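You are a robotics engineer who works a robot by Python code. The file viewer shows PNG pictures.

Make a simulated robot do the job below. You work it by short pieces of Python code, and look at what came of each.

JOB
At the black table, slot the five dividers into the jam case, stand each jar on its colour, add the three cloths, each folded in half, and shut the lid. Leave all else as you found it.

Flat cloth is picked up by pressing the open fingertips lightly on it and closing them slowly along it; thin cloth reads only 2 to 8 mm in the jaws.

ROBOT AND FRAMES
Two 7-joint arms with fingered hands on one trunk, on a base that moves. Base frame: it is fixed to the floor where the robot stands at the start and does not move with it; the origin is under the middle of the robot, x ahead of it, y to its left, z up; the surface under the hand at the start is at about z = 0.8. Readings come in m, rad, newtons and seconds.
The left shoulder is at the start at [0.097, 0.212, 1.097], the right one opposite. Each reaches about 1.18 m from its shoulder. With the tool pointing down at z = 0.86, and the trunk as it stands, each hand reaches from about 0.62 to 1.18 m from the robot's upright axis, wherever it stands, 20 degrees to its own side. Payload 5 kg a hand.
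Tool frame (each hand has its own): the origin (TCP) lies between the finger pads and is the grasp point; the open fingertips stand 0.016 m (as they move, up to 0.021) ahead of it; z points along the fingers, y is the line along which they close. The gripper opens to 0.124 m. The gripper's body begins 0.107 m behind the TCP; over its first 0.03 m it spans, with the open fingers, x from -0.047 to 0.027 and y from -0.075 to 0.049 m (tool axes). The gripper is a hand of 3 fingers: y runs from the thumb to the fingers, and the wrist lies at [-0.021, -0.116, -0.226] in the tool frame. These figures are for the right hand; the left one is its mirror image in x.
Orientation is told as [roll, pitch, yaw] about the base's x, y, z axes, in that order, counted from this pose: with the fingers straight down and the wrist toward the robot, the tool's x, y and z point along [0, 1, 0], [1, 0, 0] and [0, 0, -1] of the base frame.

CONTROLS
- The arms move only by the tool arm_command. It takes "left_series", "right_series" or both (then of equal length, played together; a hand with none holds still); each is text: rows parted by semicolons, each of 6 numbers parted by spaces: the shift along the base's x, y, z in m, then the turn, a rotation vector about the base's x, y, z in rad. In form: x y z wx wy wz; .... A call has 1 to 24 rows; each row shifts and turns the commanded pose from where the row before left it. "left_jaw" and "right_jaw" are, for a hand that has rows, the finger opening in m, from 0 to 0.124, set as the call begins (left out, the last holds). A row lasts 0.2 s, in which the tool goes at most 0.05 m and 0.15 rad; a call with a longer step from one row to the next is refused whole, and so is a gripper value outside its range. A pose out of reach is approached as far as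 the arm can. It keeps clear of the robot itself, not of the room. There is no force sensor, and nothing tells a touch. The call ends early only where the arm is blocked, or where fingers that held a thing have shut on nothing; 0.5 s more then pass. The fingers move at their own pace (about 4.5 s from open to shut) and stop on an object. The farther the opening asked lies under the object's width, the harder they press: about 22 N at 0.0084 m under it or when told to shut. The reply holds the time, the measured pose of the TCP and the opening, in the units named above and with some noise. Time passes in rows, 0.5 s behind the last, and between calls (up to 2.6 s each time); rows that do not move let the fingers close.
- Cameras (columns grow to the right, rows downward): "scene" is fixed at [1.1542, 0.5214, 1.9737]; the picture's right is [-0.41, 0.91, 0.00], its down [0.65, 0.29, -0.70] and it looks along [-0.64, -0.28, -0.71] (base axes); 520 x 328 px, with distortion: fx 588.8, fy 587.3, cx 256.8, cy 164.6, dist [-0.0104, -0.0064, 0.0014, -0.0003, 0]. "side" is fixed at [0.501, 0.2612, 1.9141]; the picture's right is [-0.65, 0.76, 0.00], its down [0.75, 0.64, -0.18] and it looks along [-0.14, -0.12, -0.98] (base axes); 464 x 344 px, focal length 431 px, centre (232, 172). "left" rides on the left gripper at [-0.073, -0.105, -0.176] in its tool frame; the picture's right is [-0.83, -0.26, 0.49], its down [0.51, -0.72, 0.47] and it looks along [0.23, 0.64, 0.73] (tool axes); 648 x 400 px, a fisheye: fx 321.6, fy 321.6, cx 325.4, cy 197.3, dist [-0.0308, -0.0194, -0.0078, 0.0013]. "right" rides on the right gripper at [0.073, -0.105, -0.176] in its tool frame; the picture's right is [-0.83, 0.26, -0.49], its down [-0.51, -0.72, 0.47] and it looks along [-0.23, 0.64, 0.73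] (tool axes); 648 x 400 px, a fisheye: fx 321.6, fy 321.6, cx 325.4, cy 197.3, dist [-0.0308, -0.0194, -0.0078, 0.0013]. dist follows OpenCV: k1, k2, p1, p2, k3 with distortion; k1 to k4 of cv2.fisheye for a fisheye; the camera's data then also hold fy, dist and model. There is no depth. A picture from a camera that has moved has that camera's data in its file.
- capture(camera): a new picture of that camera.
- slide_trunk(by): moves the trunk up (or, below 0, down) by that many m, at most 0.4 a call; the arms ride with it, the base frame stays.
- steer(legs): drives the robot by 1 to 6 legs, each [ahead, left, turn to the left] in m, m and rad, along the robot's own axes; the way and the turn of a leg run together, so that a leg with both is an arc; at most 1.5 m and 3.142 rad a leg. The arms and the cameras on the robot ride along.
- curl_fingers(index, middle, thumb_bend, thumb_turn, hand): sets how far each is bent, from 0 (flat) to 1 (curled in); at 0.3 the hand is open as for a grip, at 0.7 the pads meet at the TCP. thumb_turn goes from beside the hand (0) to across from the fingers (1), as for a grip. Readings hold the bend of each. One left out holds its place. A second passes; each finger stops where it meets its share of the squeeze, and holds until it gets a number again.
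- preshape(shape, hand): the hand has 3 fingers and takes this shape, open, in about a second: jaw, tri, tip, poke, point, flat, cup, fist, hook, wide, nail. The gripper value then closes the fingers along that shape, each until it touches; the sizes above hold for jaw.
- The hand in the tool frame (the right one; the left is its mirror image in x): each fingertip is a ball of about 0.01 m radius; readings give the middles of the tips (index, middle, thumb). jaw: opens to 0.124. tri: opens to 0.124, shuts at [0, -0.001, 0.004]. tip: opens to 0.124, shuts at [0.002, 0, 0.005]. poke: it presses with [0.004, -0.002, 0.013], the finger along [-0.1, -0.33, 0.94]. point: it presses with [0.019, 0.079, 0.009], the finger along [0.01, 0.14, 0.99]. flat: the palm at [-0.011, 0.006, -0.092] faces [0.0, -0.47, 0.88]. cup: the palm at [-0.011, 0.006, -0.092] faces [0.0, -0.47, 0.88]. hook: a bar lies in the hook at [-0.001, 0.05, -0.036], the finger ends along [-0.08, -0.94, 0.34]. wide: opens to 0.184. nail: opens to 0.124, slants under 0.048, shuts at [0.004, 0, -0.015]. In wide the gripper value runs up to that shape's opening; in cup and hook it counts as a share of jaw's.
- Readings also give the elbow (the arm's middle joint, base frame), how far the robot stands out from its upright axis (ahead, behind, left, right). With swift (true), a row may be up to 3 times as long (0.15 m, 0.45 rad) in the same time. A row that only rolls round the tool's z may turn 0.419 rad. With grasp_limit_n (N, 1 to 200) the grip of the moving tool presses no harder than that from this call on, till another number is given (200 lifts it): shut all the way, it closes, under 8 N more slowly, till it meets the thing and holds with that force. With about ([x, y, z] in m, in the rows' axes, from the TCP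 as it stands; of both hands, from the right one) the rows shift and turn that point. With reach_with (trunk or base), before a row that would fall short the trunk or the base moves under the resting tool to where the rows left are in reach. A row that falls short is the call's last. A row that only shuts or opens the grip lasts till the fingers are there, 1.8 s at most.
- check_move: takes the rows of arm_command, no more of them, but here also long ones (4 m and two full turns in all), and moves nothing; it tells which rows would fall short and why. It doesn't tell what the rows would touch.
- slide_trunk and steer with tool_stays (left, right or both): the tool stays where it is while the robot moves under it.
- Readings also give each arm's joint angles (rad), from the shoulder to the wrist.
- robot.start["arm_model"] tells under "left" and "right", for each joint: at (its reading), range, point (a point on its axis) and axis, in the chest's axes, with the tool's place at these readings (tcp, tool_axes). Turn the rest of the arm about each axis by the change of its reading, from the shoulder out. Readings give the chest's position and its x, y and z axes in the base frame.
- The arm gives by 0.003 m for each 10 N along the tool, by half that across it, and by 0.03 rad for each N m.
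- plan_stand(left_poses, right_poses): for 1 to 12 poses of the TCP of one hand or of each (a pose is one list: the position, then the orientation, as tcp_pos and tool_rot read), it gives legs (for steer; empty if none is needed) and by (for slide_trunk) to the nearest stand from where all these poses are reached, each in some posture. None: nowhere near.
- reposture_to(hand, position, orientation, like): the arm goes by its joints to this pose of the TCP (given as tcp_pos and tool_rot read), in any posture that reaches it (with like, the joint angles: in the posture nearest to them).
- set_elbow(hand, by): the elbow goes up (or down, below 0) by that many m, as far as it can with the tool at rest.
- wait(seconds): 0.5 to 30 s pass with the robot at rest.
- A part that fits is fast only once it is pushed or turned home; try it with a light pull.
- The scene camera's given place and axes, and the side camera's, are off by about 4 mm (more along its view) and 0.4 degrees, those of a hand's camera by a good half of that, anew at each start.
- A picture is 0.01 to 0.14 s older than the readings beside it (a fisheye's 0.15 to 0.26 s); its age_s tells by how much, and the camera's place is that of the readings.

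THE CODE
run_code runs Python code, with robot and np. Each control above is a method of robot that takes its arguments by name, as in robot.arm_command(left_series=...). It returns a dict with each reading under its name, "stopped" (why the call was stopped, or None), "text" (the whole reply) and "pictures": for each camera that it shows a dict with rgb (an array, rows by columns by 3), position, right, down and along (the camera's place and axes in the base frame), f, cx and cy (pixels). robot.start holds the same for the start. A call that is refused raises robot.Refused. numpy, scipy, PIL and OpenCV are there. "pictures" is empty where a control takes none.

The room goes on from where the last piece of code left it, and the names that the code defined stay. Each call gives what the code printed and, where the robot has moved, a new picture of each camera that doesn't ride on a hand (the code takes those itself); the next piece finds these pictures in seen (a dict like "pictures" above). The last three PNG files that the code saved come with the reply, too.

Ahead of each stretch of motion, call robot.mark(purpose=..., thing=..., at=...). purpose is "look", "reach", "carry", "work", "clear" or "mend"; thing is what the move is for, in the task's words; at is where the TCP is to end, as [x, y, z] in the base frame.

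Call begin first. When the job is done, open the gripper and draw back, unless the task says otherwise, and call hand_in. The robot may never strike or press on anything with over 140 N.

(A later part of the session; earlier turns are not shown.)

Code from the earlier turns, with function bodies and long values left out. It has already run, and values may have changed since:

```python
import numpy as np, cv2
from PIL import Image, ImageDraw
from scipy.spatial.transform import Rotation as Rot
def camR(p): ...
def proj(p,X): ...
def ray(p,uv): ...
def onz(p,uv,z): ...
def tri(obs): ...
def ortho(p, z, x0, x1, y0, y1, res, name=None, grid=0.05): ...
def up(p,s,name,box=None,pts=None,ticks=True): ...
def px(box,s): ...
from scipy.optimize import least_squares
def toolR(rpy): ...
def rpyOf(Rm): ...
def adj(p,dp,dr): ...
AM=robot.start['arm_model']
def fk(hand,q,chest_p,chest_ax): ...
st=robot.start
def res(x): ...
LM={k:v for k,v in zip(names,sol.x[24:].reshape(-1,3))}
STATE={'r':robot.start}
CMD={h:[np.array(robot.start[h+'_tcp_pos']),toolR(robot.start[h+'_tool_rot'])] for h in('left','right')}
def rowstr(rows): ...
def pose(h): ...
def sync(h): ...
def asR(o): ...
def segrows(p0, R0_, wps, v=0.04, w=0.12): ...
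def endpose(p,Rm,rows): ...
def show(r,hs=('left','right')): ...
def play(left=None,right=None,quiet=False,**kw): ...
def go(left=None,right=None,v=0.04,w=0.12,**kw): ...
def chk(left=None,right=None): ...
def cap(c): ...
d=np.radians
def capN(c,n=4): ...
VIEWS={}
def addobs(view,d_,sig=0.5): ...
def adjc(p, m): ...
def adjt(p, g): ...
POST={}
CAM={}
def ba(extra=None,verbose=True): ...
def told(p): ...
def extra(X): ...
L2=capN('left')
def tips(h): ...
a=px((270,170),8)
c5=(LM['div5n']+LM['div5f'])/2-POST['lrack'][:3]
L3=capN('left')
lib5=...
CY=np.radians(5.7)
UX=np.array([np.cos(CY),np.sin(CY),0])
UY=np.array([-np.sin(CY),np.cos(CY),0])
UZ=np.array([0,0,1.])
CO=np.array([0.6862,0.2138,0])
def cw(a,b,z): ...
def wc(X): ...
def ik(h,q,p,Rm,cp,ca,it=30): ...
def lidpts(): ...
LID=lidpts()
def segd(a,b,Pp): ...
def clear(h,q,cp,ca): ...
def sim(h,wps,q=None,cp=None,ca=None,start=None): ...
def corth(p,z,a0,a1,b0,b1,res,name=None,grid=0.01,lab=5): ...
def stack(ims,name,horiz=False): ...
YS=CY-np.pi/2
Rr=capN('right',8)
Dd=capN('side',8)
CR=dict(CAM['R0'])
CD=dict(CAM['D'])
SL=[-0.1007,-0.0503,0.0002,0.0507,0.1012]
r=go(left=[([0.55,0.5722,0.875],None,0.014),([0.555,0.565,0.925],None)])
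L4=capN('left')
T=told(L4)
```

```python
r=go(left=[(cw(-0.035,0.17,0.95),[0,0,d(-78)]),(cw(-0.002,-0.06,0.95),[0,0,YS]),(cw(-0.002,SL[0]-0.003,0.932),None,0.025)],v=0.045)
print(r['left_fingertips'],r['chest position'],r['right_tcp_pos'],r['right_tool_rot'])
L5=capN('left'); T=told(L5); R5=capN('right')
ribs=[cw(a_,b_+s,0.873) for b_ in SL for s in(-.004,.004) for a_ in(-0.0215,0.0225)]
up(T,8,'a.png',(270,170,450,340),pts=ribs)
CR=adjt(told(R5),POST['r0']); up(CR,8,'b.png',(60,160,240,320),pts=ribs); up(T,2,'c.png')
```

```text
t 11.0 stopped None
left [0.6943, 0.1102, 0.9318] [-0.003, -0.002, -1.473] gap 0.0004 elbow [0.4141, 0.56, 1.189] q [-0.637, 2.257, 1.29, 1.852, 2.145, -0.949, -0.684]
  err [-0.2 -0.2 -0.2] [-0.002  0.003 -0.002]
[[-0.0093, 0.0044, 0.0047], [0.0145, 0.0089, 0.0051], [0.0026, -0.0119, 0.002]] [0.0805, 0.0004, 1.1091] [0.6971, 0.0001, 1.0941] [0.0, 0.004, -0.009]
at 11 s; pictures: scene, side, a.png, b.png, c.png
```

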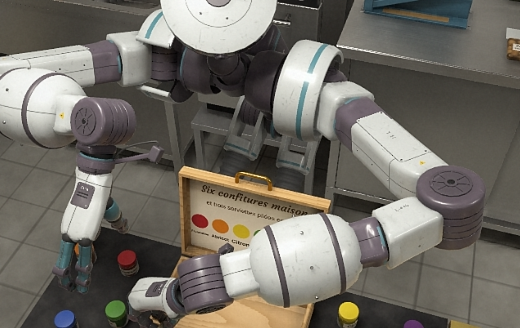

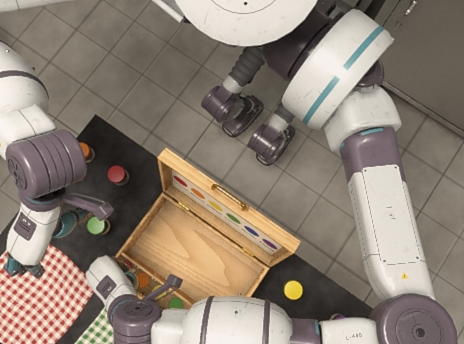

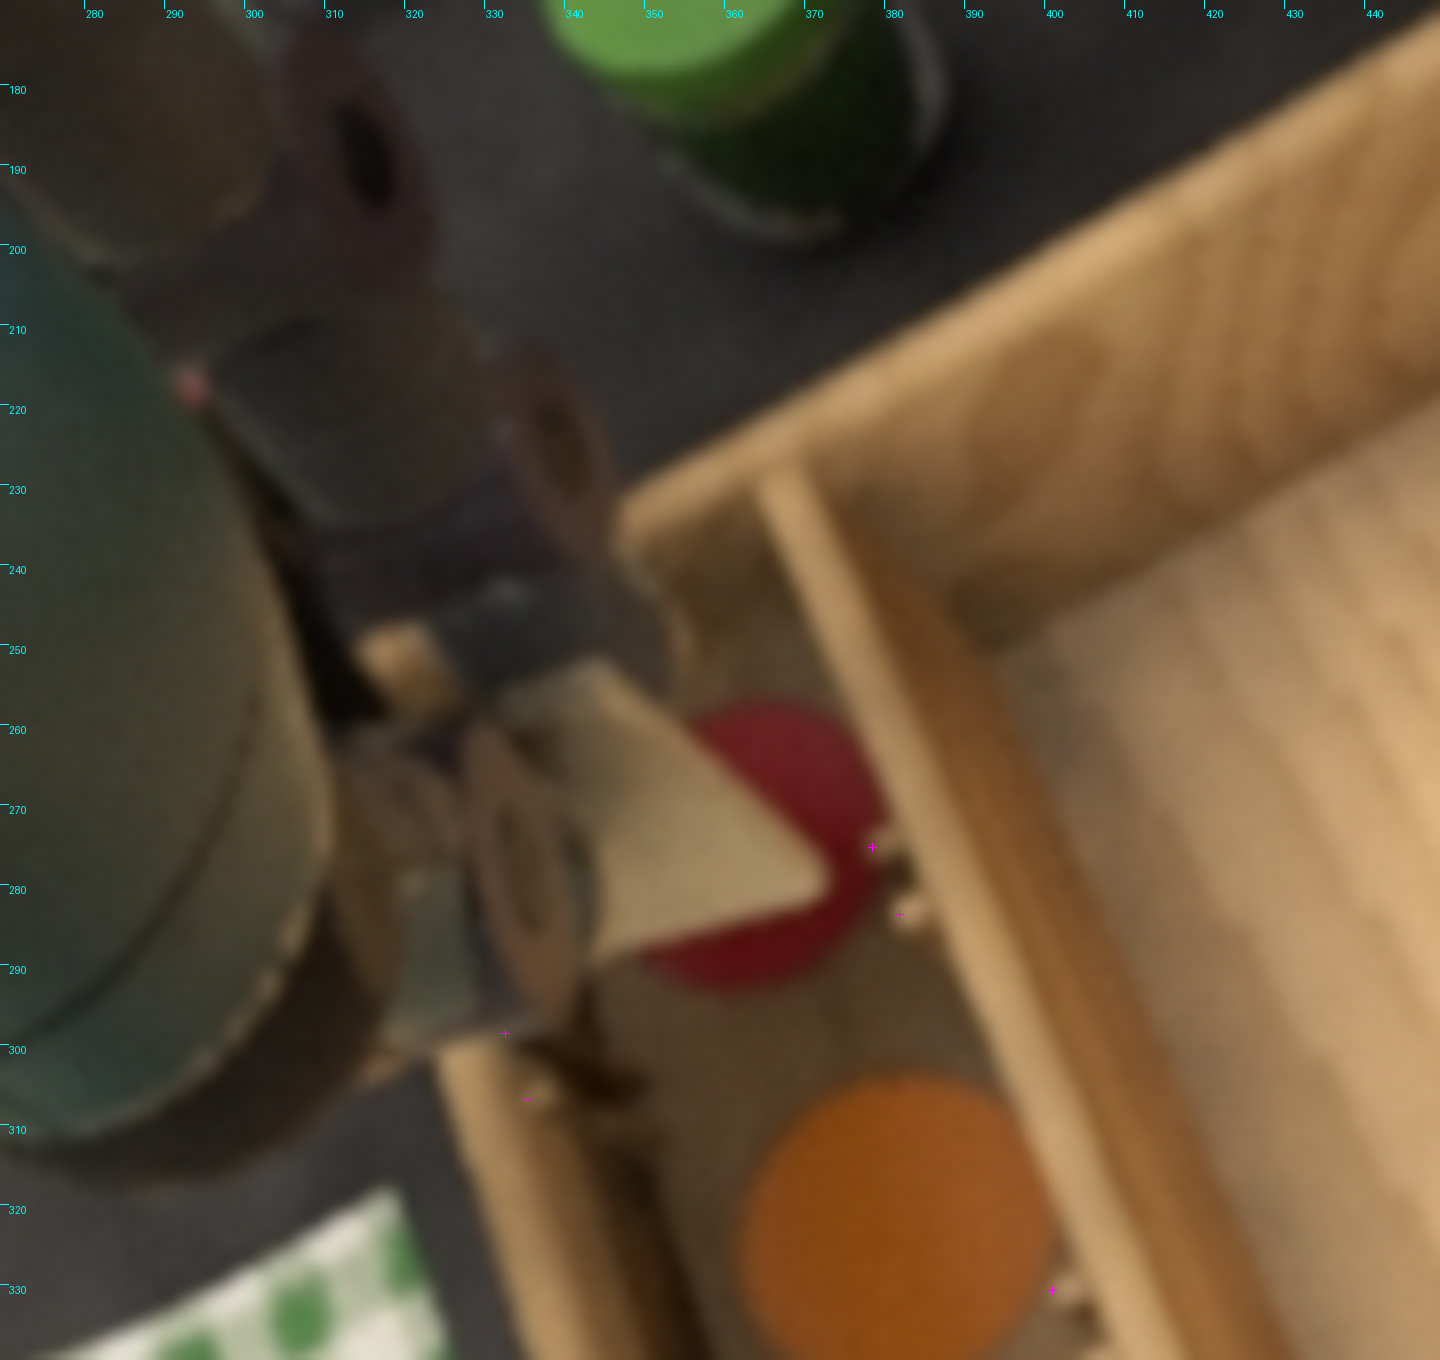

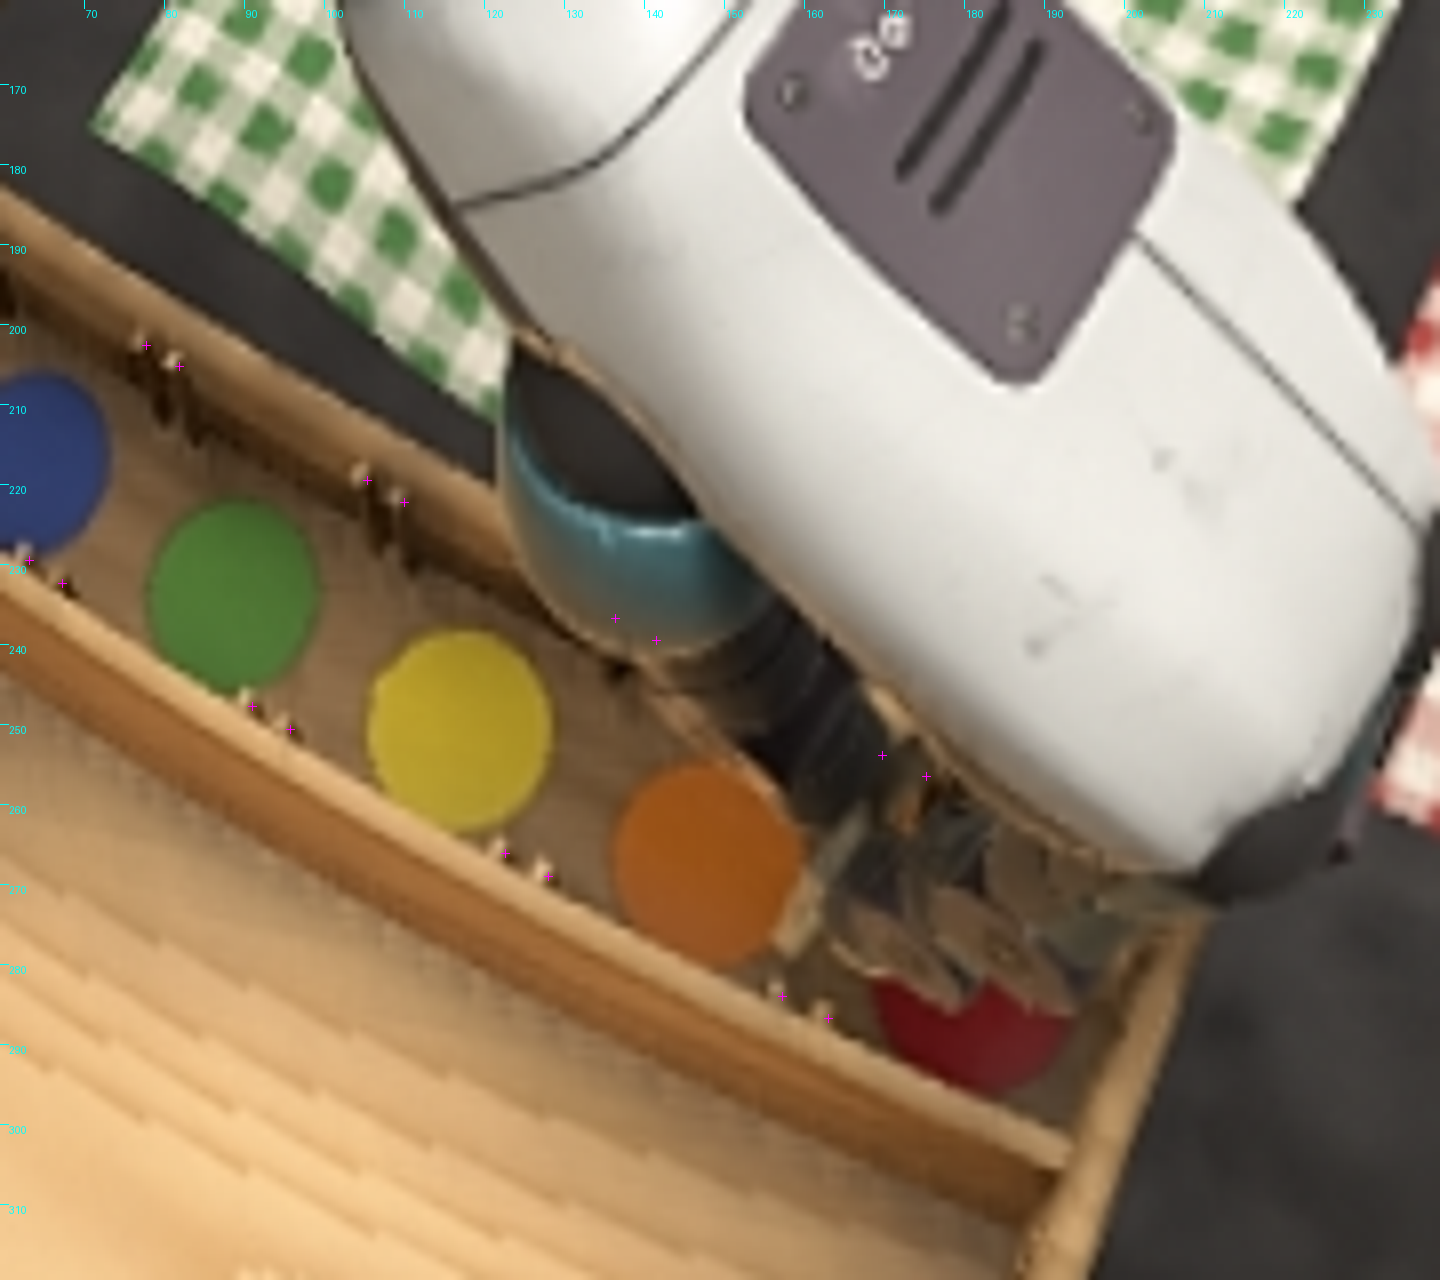

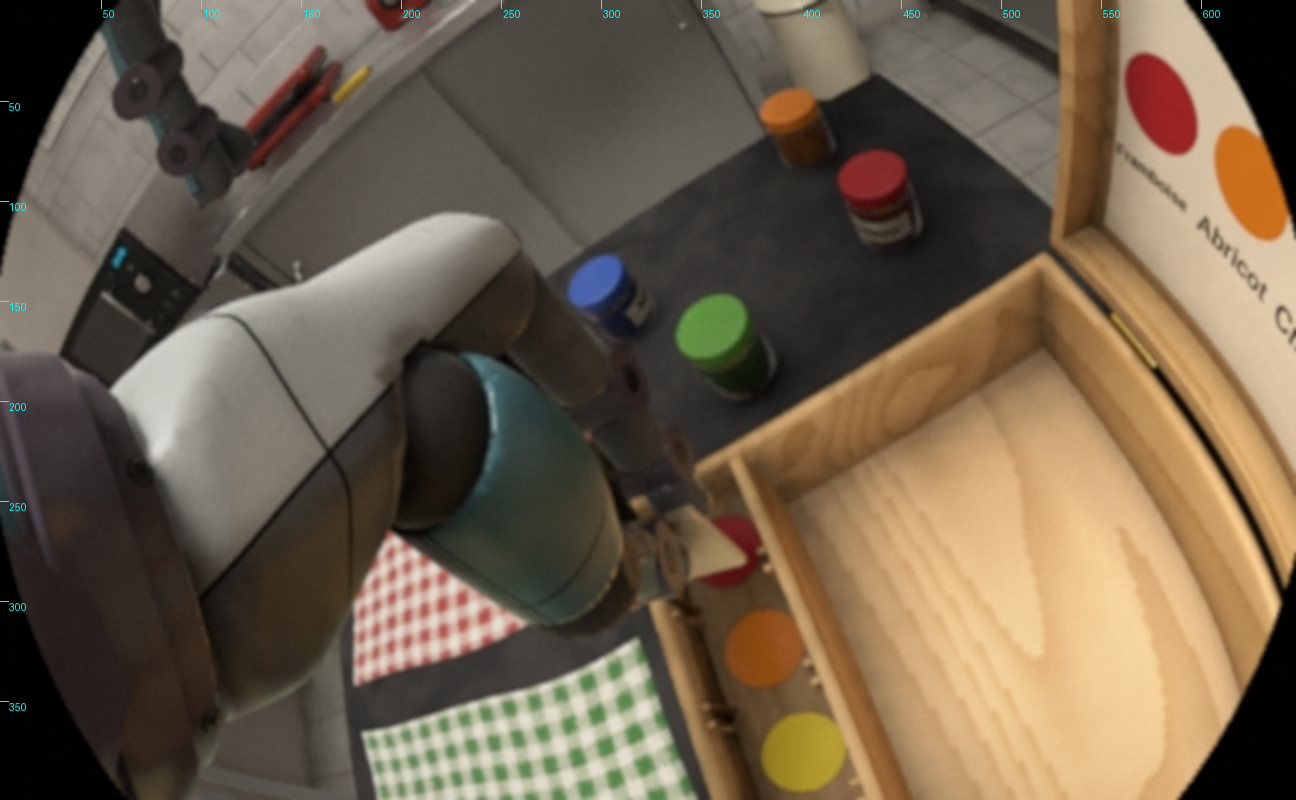

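```python
r=play(left=[np.zeros(6)],left_jaw=0.0,grasp_limit_n=7)
print(r['left_fingertips'],r['left_bend']); print(r['text'][:600])
L6=capN('left'); T=told(L6); R6=capN('right')
up(T,12,'a.png',(300,220,410,320),pts=ribs)
CR=adjt(told(R6),POST['r0']); up(CR,14,'b.png',(130,230,210,300),pts=ribs)
```

```text
t 11.7 stopped None
left [0.6945, 0.1101, 0.932] [-0.001, -0.002, -1.473] gap 0.0 elbow [0.4128, 0.5598, 1.1889] q [-0.637, 2.257, 1.292, 1.852, 2.145, -0.948, -0.686]
  err [-0.  -0.3 -0. ] [-0.002  0.001 -0.002]
[[-0.0093, 0.0044, 0.0047], [0.0156, 0.0077, 0.0044], [0.0006, -0.0132, 0.0027]] [0.7, 0.7, 0.68, 1.0]
clock: 11.7
left_tcp_pos: [0.6945, 0.1101, 0.932]
left_tool_rot: [-0.001, -0.002, -1.473]
left_finger_gap: 0.0
left_shape: jaw
left_bend: [0.7, 0.7, 0.68, 1.0]
left_fingertips: [[-0.0093, 0.0044, 0.0047], [0.0156, 0.0077, 0.0044], [0.0006, -0.0132, 0.0027]]
left_joint angles: [-0.637, 2.257, 1.292, 1.852, 2.145, -0.948, -0.686]
left_elbow: [0.4128, 0.5598, 1.1889]
right_tcp_pos: [0.6973, -0.0002, 1.0942]
right_tool_rot: [0.002, 0.004, -0.009]
right_finger_gap: 0.1236
right_shape: jaw
right_bend: [0.3, 0.3, 0.3, 0.97]
right_fingertips: [[0.0087, 0.0715, 0.0037], [-0.0156, 0.0712, 0.0053], [-0.0
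at 12 s; pictures: scene, side, a.png, b.png
```

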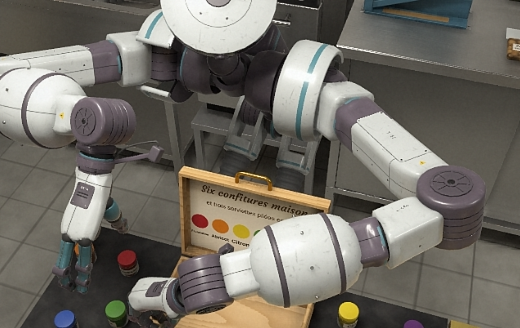

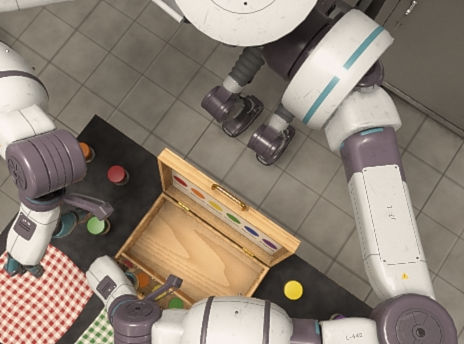

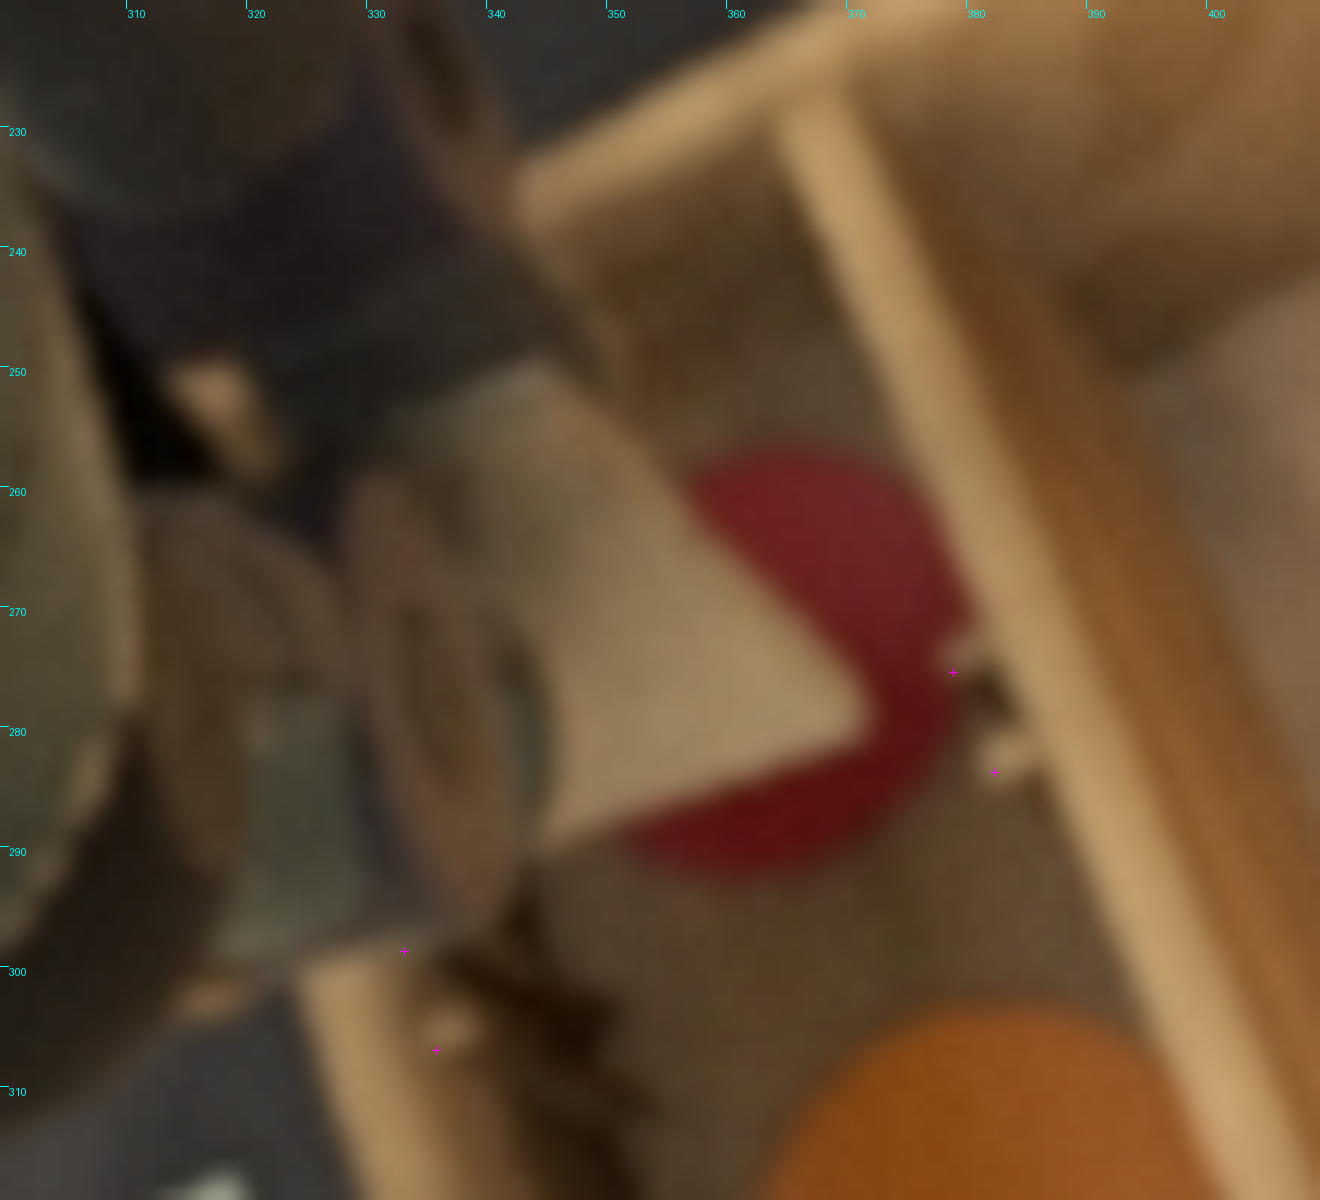

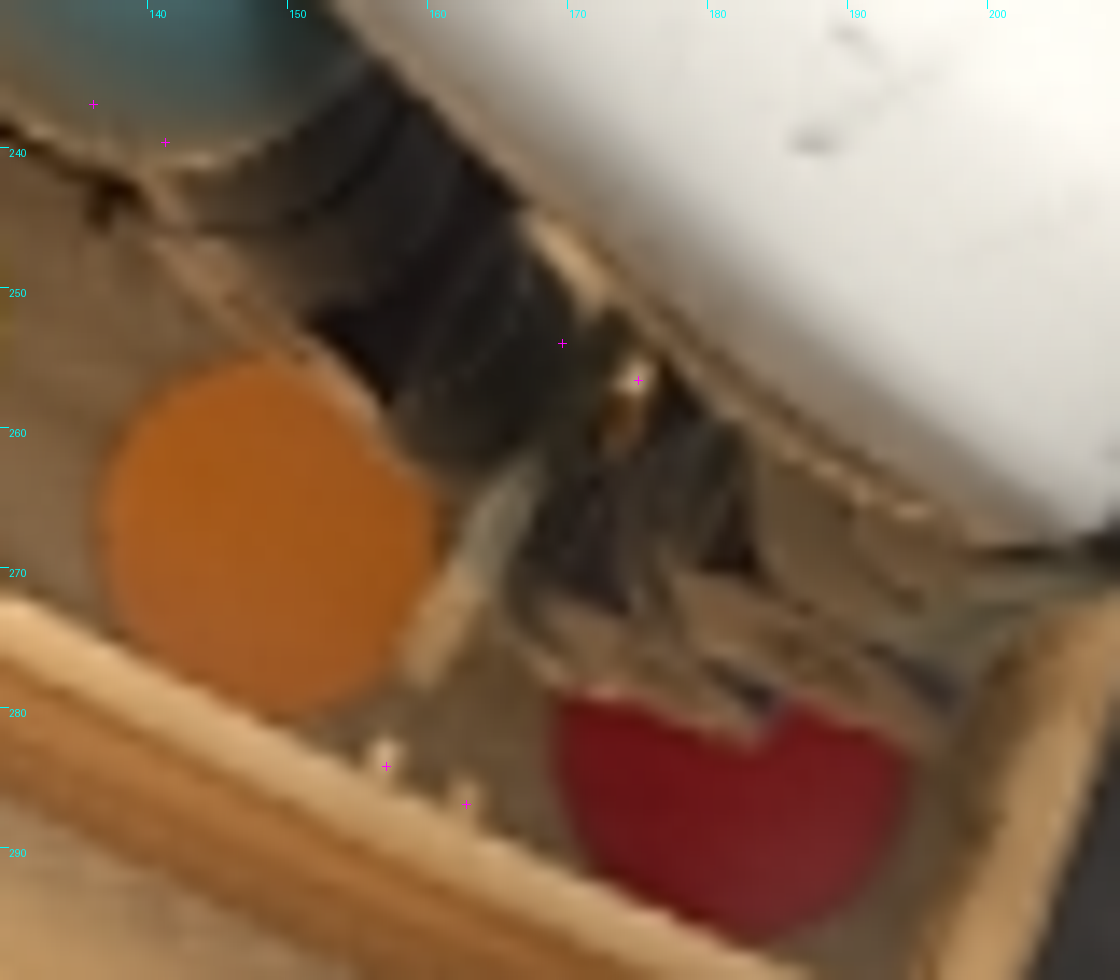

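```python
lib6=r'''
from scipy.ndimage import map_coordinates
def edgefind(img,uv,nrm,rng=2.5):
    s=np.arange(-rng-1,rng+1.01,0.25); tn=np.stack([-nrm[:,1],nrm[:,0]],1); prof=0
    for k in(-0.7,0,0.7):
        Q=uv[:,None,:]+s[None,:,None]*nrm[:,None,:]+k*tn[:,None,:]
        prof=prof+np.stack([map_coordinates(img[...,c],[Q[...,1],Q[...,0]],order=3,prefilter=False,mode='nearest') for c in range(3)],-1)/3
    g=np.linalg.norm(prof[:,4:]-prof[:,:-4],axis=-1); sc_=s[2:-2]
    i=g.argmax(1); ok=(i>0)&(i<len(sc_)-1); i=np.clip(i,1,len(sc_)-2); n=np.arange(len(uv))
    a,b,c=g[n,i-1],g[n,i],g[n,i+1]; off=sc_[i]+0.25*0.5*(a-c)/(a-2*b+c-1e-9)
    inside=(uv[:,0]>3)&(uv[:,0]<img.shape[1]-4)&(uv[:,1]>3)&(uv[:,1]<img.shape[0]-4)
    return off,ok&inside&(b>3.5),b
def line3(a,b,n=None):
    a=np.array(a,float); b=np.array(b,float); n=n or max(3,int(np.linalg.norm(b-a)/0.003))
    t=np.linspace(0,1,n)[:,None]; return a+t*(b-a),np.tile((b-a)/np.linalg.norm(b-a),(n,1))
def circ3(c,r,n=40,a0=0,a1=360):
    t=np.radians(np.linspace(a0,a1,n,endpoint=False))+CY; return np.array(c)+r*np.stack([np.cos(t),np.sin(t),0*t],1),np.stack([-np.sin(t),np.cos(t),0*t],1)
def cat(es): return np.concatenate([e[0] for e in es]),np.concatenate([e[1] for e in es])
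def edgefit(fun,x0,prior,rngs=(3,2,1.5,1.2),sig=0.6,extra=None,masks=None):
    # fun(x) -> list of (cam,(X,T))
    x=np.array(x0,float); imgs=[c['rgb'].astype(float) for c,e in fun(x)]
    for rg in rngs:
        tg=[]
        for k,((c,(X,Tn)),im) in enumerate(zip(fun(x),imgs)):
            uv=proj(c,X); t=proj(c,X+1e-4*Tn)-uv; t/=np.linalg.norm(t,axis=1)[:,None]+1e-12; n=np.stack([-t[:,1],t[:,0]],1)
            off,ok,g=edgefind(im,np.clip(uv,-50,1000),n,rg)
            if masks and masks[k] is not None: ok&=masks[k](uv)
            tg.append((uv+off[:,None]*n,n,ok))
        def res(x):
            r=[(x-x0)/prior]
            for (c,(X,Tn)),(q,n,ok) in zip(fun(x),tg):
                e=((proj(c,X[ok])-q[ok])*n[ok]).sum(1)/sig; r.append(np.sign(e)*np.sqrt(np.log1p(2*e*e)/2))
            if extra: r.append(np.array(extra(x)))
            return np.concatenate(r)
        s=least_squares(res,x,x_scale=prior); x=s.x
    try: sd_=np.sqrt(np.diag(np.linalg.inv(s.jac.T@s.jac)))
    except: sd_=None
    return x,sd_,tg
def overlay(c,s,box,X=None,Q=None,gain=1.0):
    im=Image.fromarray(np.clip(c['rgb']*gain,0,255).astype(np.uint8)).crop(box); im=im.resize((int(im.width*s),int(im.height*s)),Image.BICUBIC); dd=ImageDraw.Draw(im)
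    for pts,col in(((proj(c,X) if X is not None else []),(255,0,255)),(Q if Q is not None else [],(0,255,255))):
        for u,v in pts:
            u=(u+.5-box[0])*s; v=(v+.5-box[1])*s; dd.ellipse([u-1.2,v-1.2,u+1.2,v+1.2],fill=col)
    return im
CP=dict(pitch=0.0504,rd=0.0175,zf=0.8446,ad=0.0007,ap1=-0.0235,ap0=-0.029,af=0.0320,afi=0.025,hb=0.1575,an=-0.198,zc=0.8086,zp=0.873)
ZR=0.873
def case_edges(cp):
    es=[circ3(cw(cp['ad'],(i-2.5)*cp['pitch'],cp['zf']),cp['rd'],36) for i in range(6)]
    hb=cp['hb']
    es+=[line3(cw(cp['ap1'],-0.145,cp['zp']),cw(cp['ap1'],0.145,cp['zp']),50),line3(cw(cp['ap0'],-0.145,cp['zp']),cw(cp['ap0'],0.145,cp['zp']),50),
         line3(cw(cp['af'],-0.15,ZR),cw(cp['af'],0.15,ZR),50),line3(cw(0.028,-hb,ZR),cw(-0.19,-hb,ZR),40),line3(cw(0.028,hb,ZR),cw(-0.19,hb,ZR),40),
         line3(cw(cp['ap0'],-0.14,cp['zc']),cw(cp['ap0'],0.14,cp['zc']),30),line3(cw(cp['an'],-0.15,ZR),cw(cp['an'],0.15,ZR),30)]
    return cat(es)
def polymask(*polys):
    def f(uv):
        ok=np.ones(len(uv),bool)
        for P_ in polys: ok&=np.array([cv2.pointPolygonTest(np.array(P_,np.float32),(float(u),float(v)),False)<0 for u,v in uv])
        return ok
    return f
HANDL=[(0,170),(60,180),(110,150),(215,100),(262,110),(312,160),(348,215),(360,250),(378,280),(350,300),(320,315),(285,325),(195,275),(150,400),(0,400)]
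'''
open('lib6.py','w').write(lib6); exec(lib6)
keys=list(CP); base=[CR0:=dict(CAM['R0'],rgb=Rr['rgb']),dict(CAM['D'],rgb=Dd['rgb']),told(L6),CAM['L1'],CAM['L0']]
for b_ in base:
    if 'tcp' not in b_: b_['tcp']=cw(0,0,0.87)
def fun(x):
    e=case_edges(dict(zip(keys,x[:len(keys)]))); y=x[len(keys):].reshape(-1,6)
    return [(adjt(b_,g),e) for b_,g in zip(base,y)]
x0=np.r_[[CP[k] for k in keys],np.zeros(30)]
pri=np.r_[[0.0002,0.001,0.002,0.001,0.001,0.001,0.001,0.001,0.0005,0.001,0.002,0.0005],np.tile([.001,.001,.001,.002,.002,.002],2),[.002,.002,.002,.005,.005,.005],np.tile([.001,.001,.001,.002,.002,.002],2)]
x,sd_,tg=edgefit(fun,x0,pri,rngs=(2,1.5,1.2),masks=[None,None,polymask(HANDL),polymask(HANDL),polymask(HANDL,[(512,140),(620,45),(648,100),(510,245),(495,225)])])
print(dict(zip(keys,np.round(x[:len(keys)],4)))); print(np.round(x[len(keys):].reshape(-1,6)*1000,1))
F=fun(x)
overlay(F[0][0],6,(0,150,240,400),F[0][1][0],tg[0][0][tg[0][2]]).save('a.png'); overlay(F[2][0],5,(300,110,640,400),F[2][1][0],tg[2][0][tg[2][2]]).save('b.png')
```

```text
{'pitch': np.float64(0.0505), 'rd': np.float64(0.0176), 'zf': np.float64(0.8429), 'ad': np.float64(0.0006), 'ap1': np.float64(-0.0232), 'ap0': np.float64(-0.029), 'af': np.float64(0.0323), 'afi': np.float64(0.025), 'hb': np.float64(0.1573), 'an': np.float64(-0.1979), 'zc': np.float64(0.8091), 'zp': np.float64(0.8733)}
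[[-0.2  0.2 -0.8 -0.6 -1.6 -0.5]
 [-0.2 -0.6  0.2 -0.1 -0.5 -0.1]
 [ 1.9  0.3 -1.1 -3.4  0.8  0.8]
 [-0.1  0.2 -0.3  2.6  2.2  0.1]
 [-0.5  0.6 -0.1 -0.2 -0.1 -0.7]]
at 12 s; pictures: a.png, b.png
```

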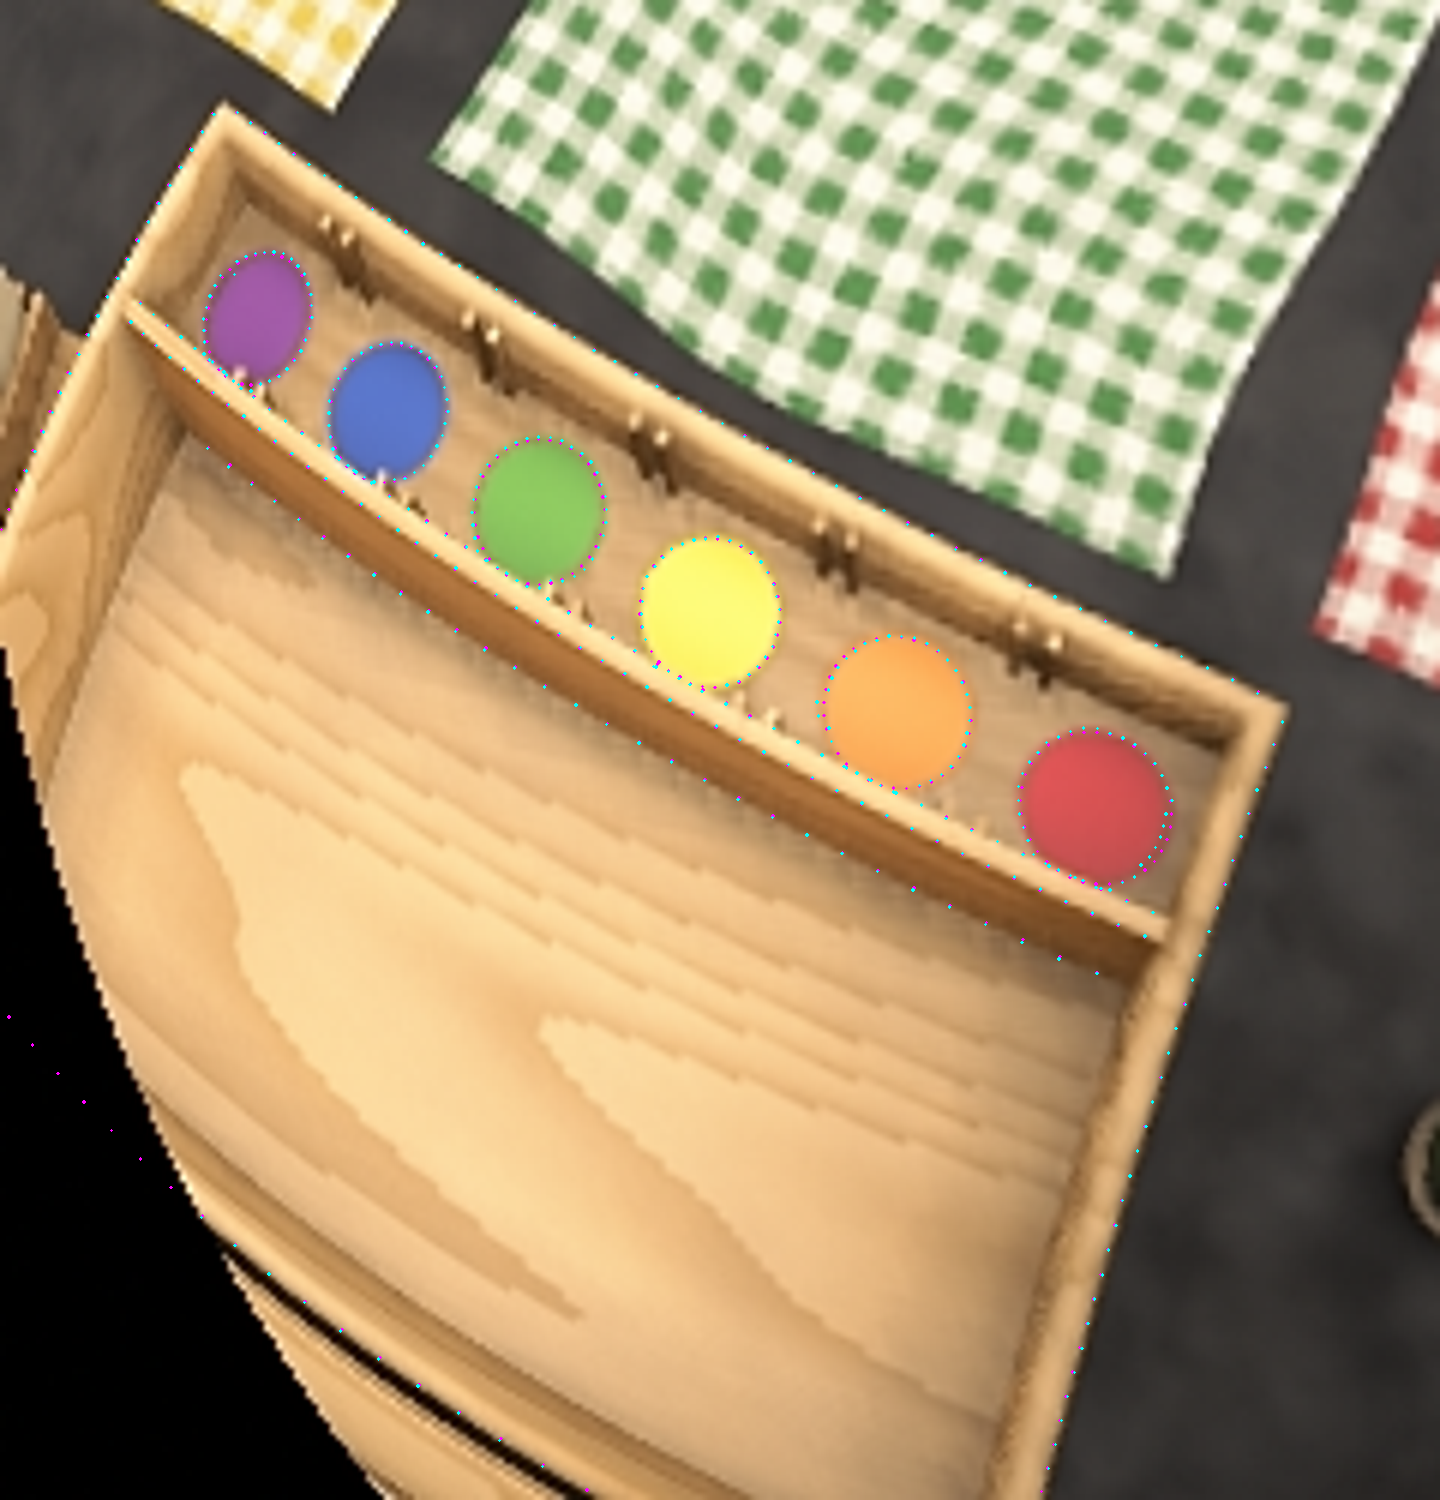

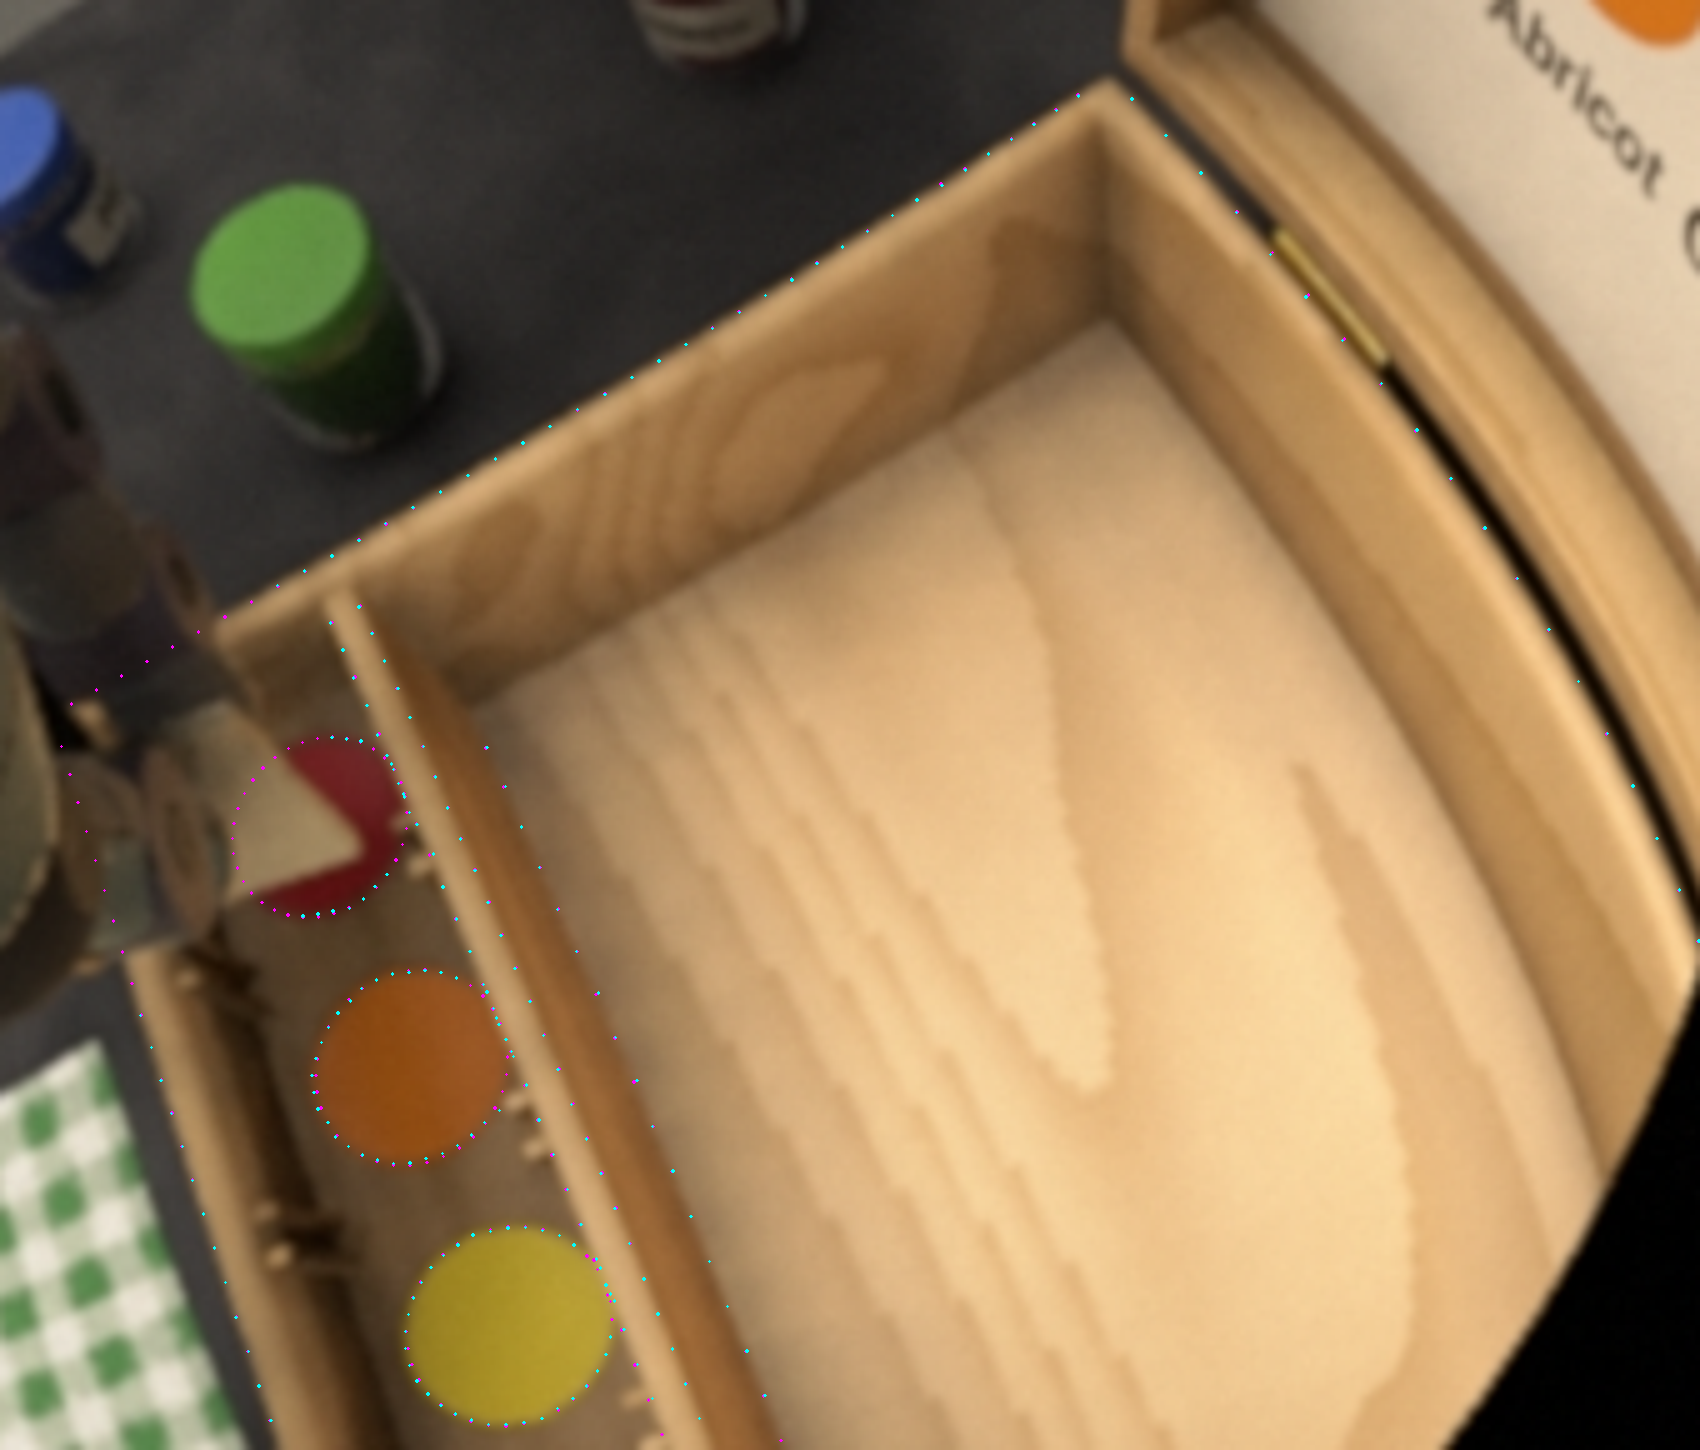

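```python
CP.update(dict(zip(keys,x[:len(keys)]))); CE=case_edges(CP)
GR=x[len(keys):].reshape(-1,6)[0]; GL=x[len(keys):].reshape(-1,6)[2]
CRfix=dict(F[0][0])
lib7=r'''
DL,DH,DT=0.0473,0.046,0.004
RC=np.array([UX,UY,UZ]).T
def fitcase(p,g0,mask=None,pr=(.002,.005),rngs=(3,2,1.5,1.2),E=None):
    E=CE if E is None else E
    x,sd_,tg=edgefit(lambda g:[(adjt(p,g),E)],np.array(g0),np.array([pr[0]]*3+[pr[1]]*3),rngs=rngs,masks=[mask])
    return adjt(p,x),x,tg[0]
def divT(y):
    Rm=RC@Rot.from_rotvec(y[3:6]).as_matrix(); o=cw(*y[:3])
    return lambda a,b,z:o+Rm@np.array([a,b,z])
def div_edges(y):
    f=divT(y); l=DL/2; t=DT/2
    eL=cat([line3(f(-l,-t,0.003),f(-l,-t,0.032),12),line3(f(-l+0.003,t,0),f(-0.002,t,0),10),line3(f(-l+0.002,-t,DH),f(-l+0.009,-t,DH),4),line3(f(-l,-t,0.04),f(-l,-t,0.044),3),line3(f(-l,-t*.4,0),f(-l,t*.4,0),2)])
    eR=cat([line3(f(-l,-t,0.003),f(-l,-t,0.043),12),line3(f(-l,t,0.003),f(-l,t,0.043),12),line3(f(-l,-t*.3,0),f(-l,t*.3,0),3)])
    return eL,eR
def fit_div(cl,cr,y0,gl,pr=(.003,.003,.002,.12,.08,.15),rngs=(4,3,2,1.5),maskR=None,useR=True):
    tp=tips('left'); p,Rm=pose('left'); Rg=Rot.from_rotvec(gl[3:]).as_matrix(); tp=[p+gl[:3]+Rg@(t-p) for t in tp]
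    def fun(y):
        eL,eR=div_edges(y); return [(cl,eL),(cr,eR)] if useR else [(cl,eL)]
    def ex(y):
        f=divT(y); n=f(0,1,0)-f(0,0,0); dd=[(t-f(0,0,0))@n for t in tp]
        return [(dd[0]-dd[1])/0.001,((dd[0]+dd[1])/2+dd[2])/2/0.002]
    y,sd_,tg=edgefit(fun,np.array(y0),np.array(pr),rngs=rngs,extra=ex,masks=[None,maskR],sig=0.5)
    print('div a,b,z mm',np.round(y[:3]*1000,1),'rot deg',np.round(np.degrees(y[3:]),1),'sd',np.round(sd_[:3]*1000,1),np.round(np.degrees(sd_[3:]),1),'tipres',np.round(ex(y),1))
    ims=[]
    rb=[cw(a_,b_+s,0.873) for b_ in SL for s in(-.004,.004) for a_ in(-0.0215,0.0225)]
    for (c,e),t,hw in zip(fun(y),tg,(40,22)):
        u,v=proj(c,divT(y)(-0.015,0,0.012)).round().astype(int)
        ims.append(overlay(c,400/hw,(u-hw,v-hw,u+hw,v+hw),np.r_[e[0],rb],t[0][t[2]],gain=1.3))
    stack(ims,'a.png',True)
    return y
'''
open('lib7.py','w').write(lib7); exec(lib7)
SL=[(i-2)*CP['pitch'] for i in range(5)]
RB=dict(CRfix); 
def rcam(p): return dict(CRfix,rgb=p['rgb'])
cl,gl,t_=fitcase(told(L6),GL,polymask(HANDL)); cr,gr,t2=fitcase(rcam(R6),np.zeros(6),polymask([(100,150),(125,235),(160,275),(200,285),(240,265),(240,150)]),pr=(.0004,.001))
print(np.round(gl*1000,1),np.round(gr*1000,1))
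print('tcp',wc(pose('left')[0]+gl[:3]))
y=fit_div(cl,cr,[0.003,-0.099,0.891,0,0,d(7)],gl)
```

```text
[ 2.   0.4 -1.1 -4.6  1.2  0.6] [-0.1 -0.3  0.1 -0.1 -0.3  0.2]
tcp [-5.71330754e-05 -1.03848109e-01  9.30883279e-01]
div a,b,z mm [   6.1 -100.4  890.6] rot deg [ 5.4 -2.4 -6.6] sd [0.2 0.4 0.4] [0.4 0.4 1.2] tipres [0.5 1.6]
at 12 s; pictures: a.png
```

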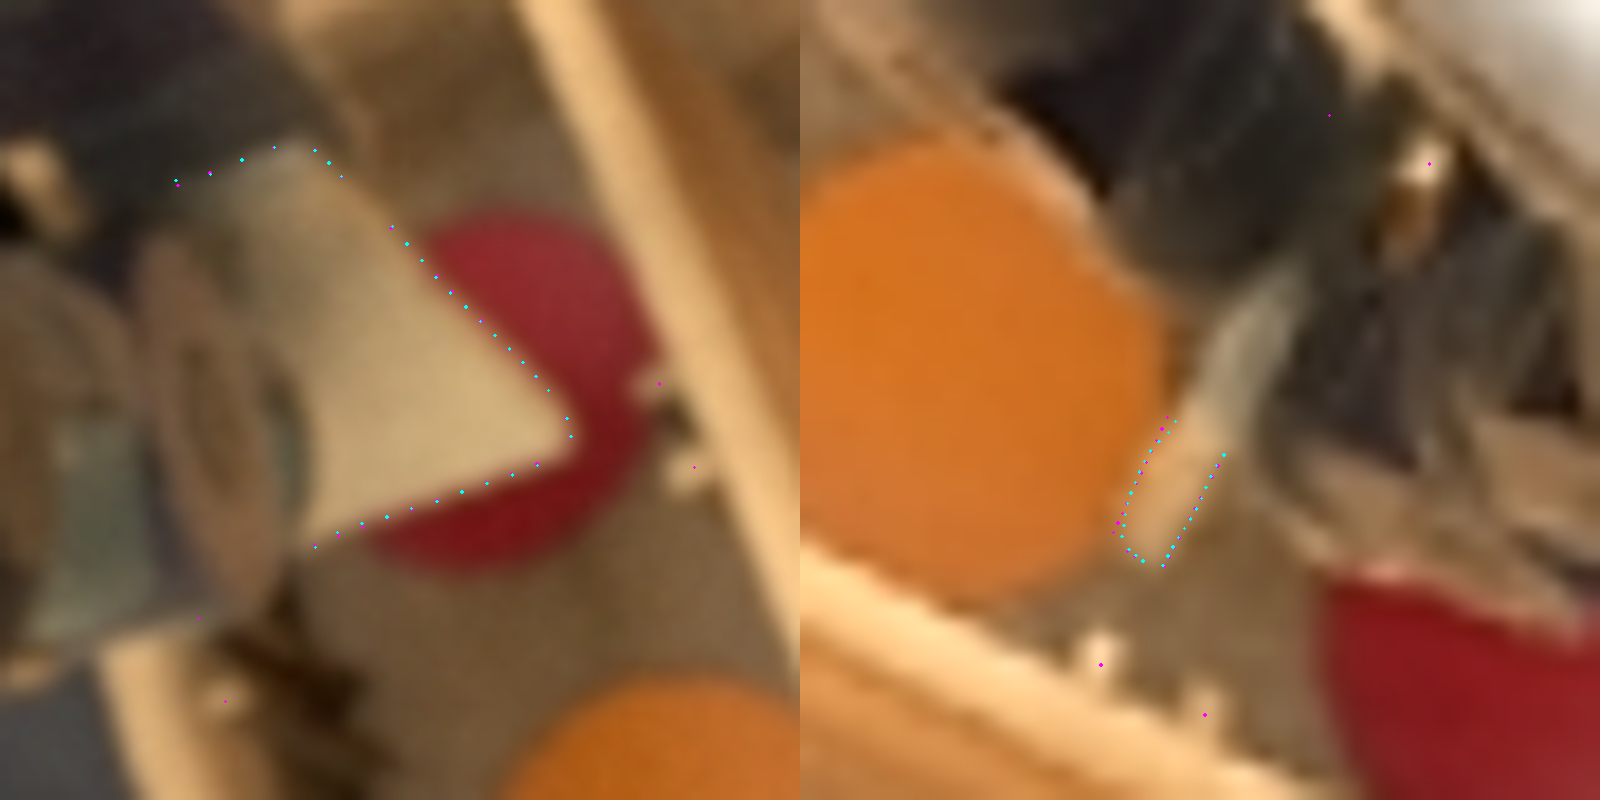

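```python
def div_target(y,tgt,rot=(0,0,0)):
    # commanded tool pose that brings the divider from pose y to tgt
    Ra=RC@Rot.from_rotvec(y[3:6]).as_matrix(); Rb=RC@Rot.from_rotvec(rot).as_matrix(); dR=Rb@Ra.T
    p,Rm=CMD['left']; o=cw(*y[:3])-GLc[:3]; o2=cw(*tgt)-GLc[:3]
    return o2+dR@(p-o),dR@Rm
def measure(y0,useR=True,rngs=(3,2,1.5,1.2),pr=(.003,.003,.002,.1,.08,.1)):
    global GLc,cl,cr
    Lp=capN('left',3); Rp=capN('right',3); print(STATE['r']['left_fingertips'],STATE['r']['left_finger_gap'])
    cl,GLc,t_=fitcase(told(Lp),GLc,polymask(HANDL))
    cr=rcam(Rp)
    # right camera: masked where the left hand stands in its picture
    p,Rm=pose('left'); hp=[p+Rm@np.array([a_,b_,c_]) for a_ in(-.035,.045) for b_,c_ in((-.03,.02),(.03,.02),(.07,-.09),(-.09,-.09),(-.17,-.22),(-.05,-.26))]
    hull=cv2.convexHull(proj(cr,np.array(hp)).astype(np.float32))[:,0]
    cr,gr,t2=fitcase(cr,np.zeros(6),polymask(hull),pr=(.0004,.001),rngs=(1.5,1.2))
    print('gl',np.round(GLc*1000,1),'gr',np.round(gr*1000,1))
    return fit_div(cl,cr,y0,GLc,useR=useR,rngs=rngs,pr=pr)
GLc=gl
p,Rm=div_target(y,[0.0007,SL[0],0.8765])
r=go(left=[(p,Rm,2)])
y=measure([0.0007,SL[0],0.8765,0,0,0])
```

```text
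t 12.6 stopped None
left [0.6909, 0.1125, 0.9189] [-0.049, -0.091, -1.351] gap 0.0004 elbow [0.3968, 0.5779, 1.1739] q [-0.665, 2.199, 1.279, 1.888, 2.152, -0.84, -0.614]
  err [ 0.1 -0.3  0.7] [0.    0.002 0.003]
[[-0.0096, 0.0059, 0.0046], [0.0162, 0.0084, 0.0039], [-0.0008, -0.0135, 0.0029]] 0.0004
gl [ 1.5  1.3 -1.8 -2.6 -1.9 -4.2] gr [-0.2  0.2 -0.   0.3 -0.3  0.6]
div a,b,z mm [-8.000e-01 -1.019e+02  8.757e+02] rot deg [-2.2  1.   2.2] sd [0.2 0.4 0.4] [0.4 0.4 1.2] tipres [0.5 1.7]
at 13 s; pictures: scene, side, a.png
```

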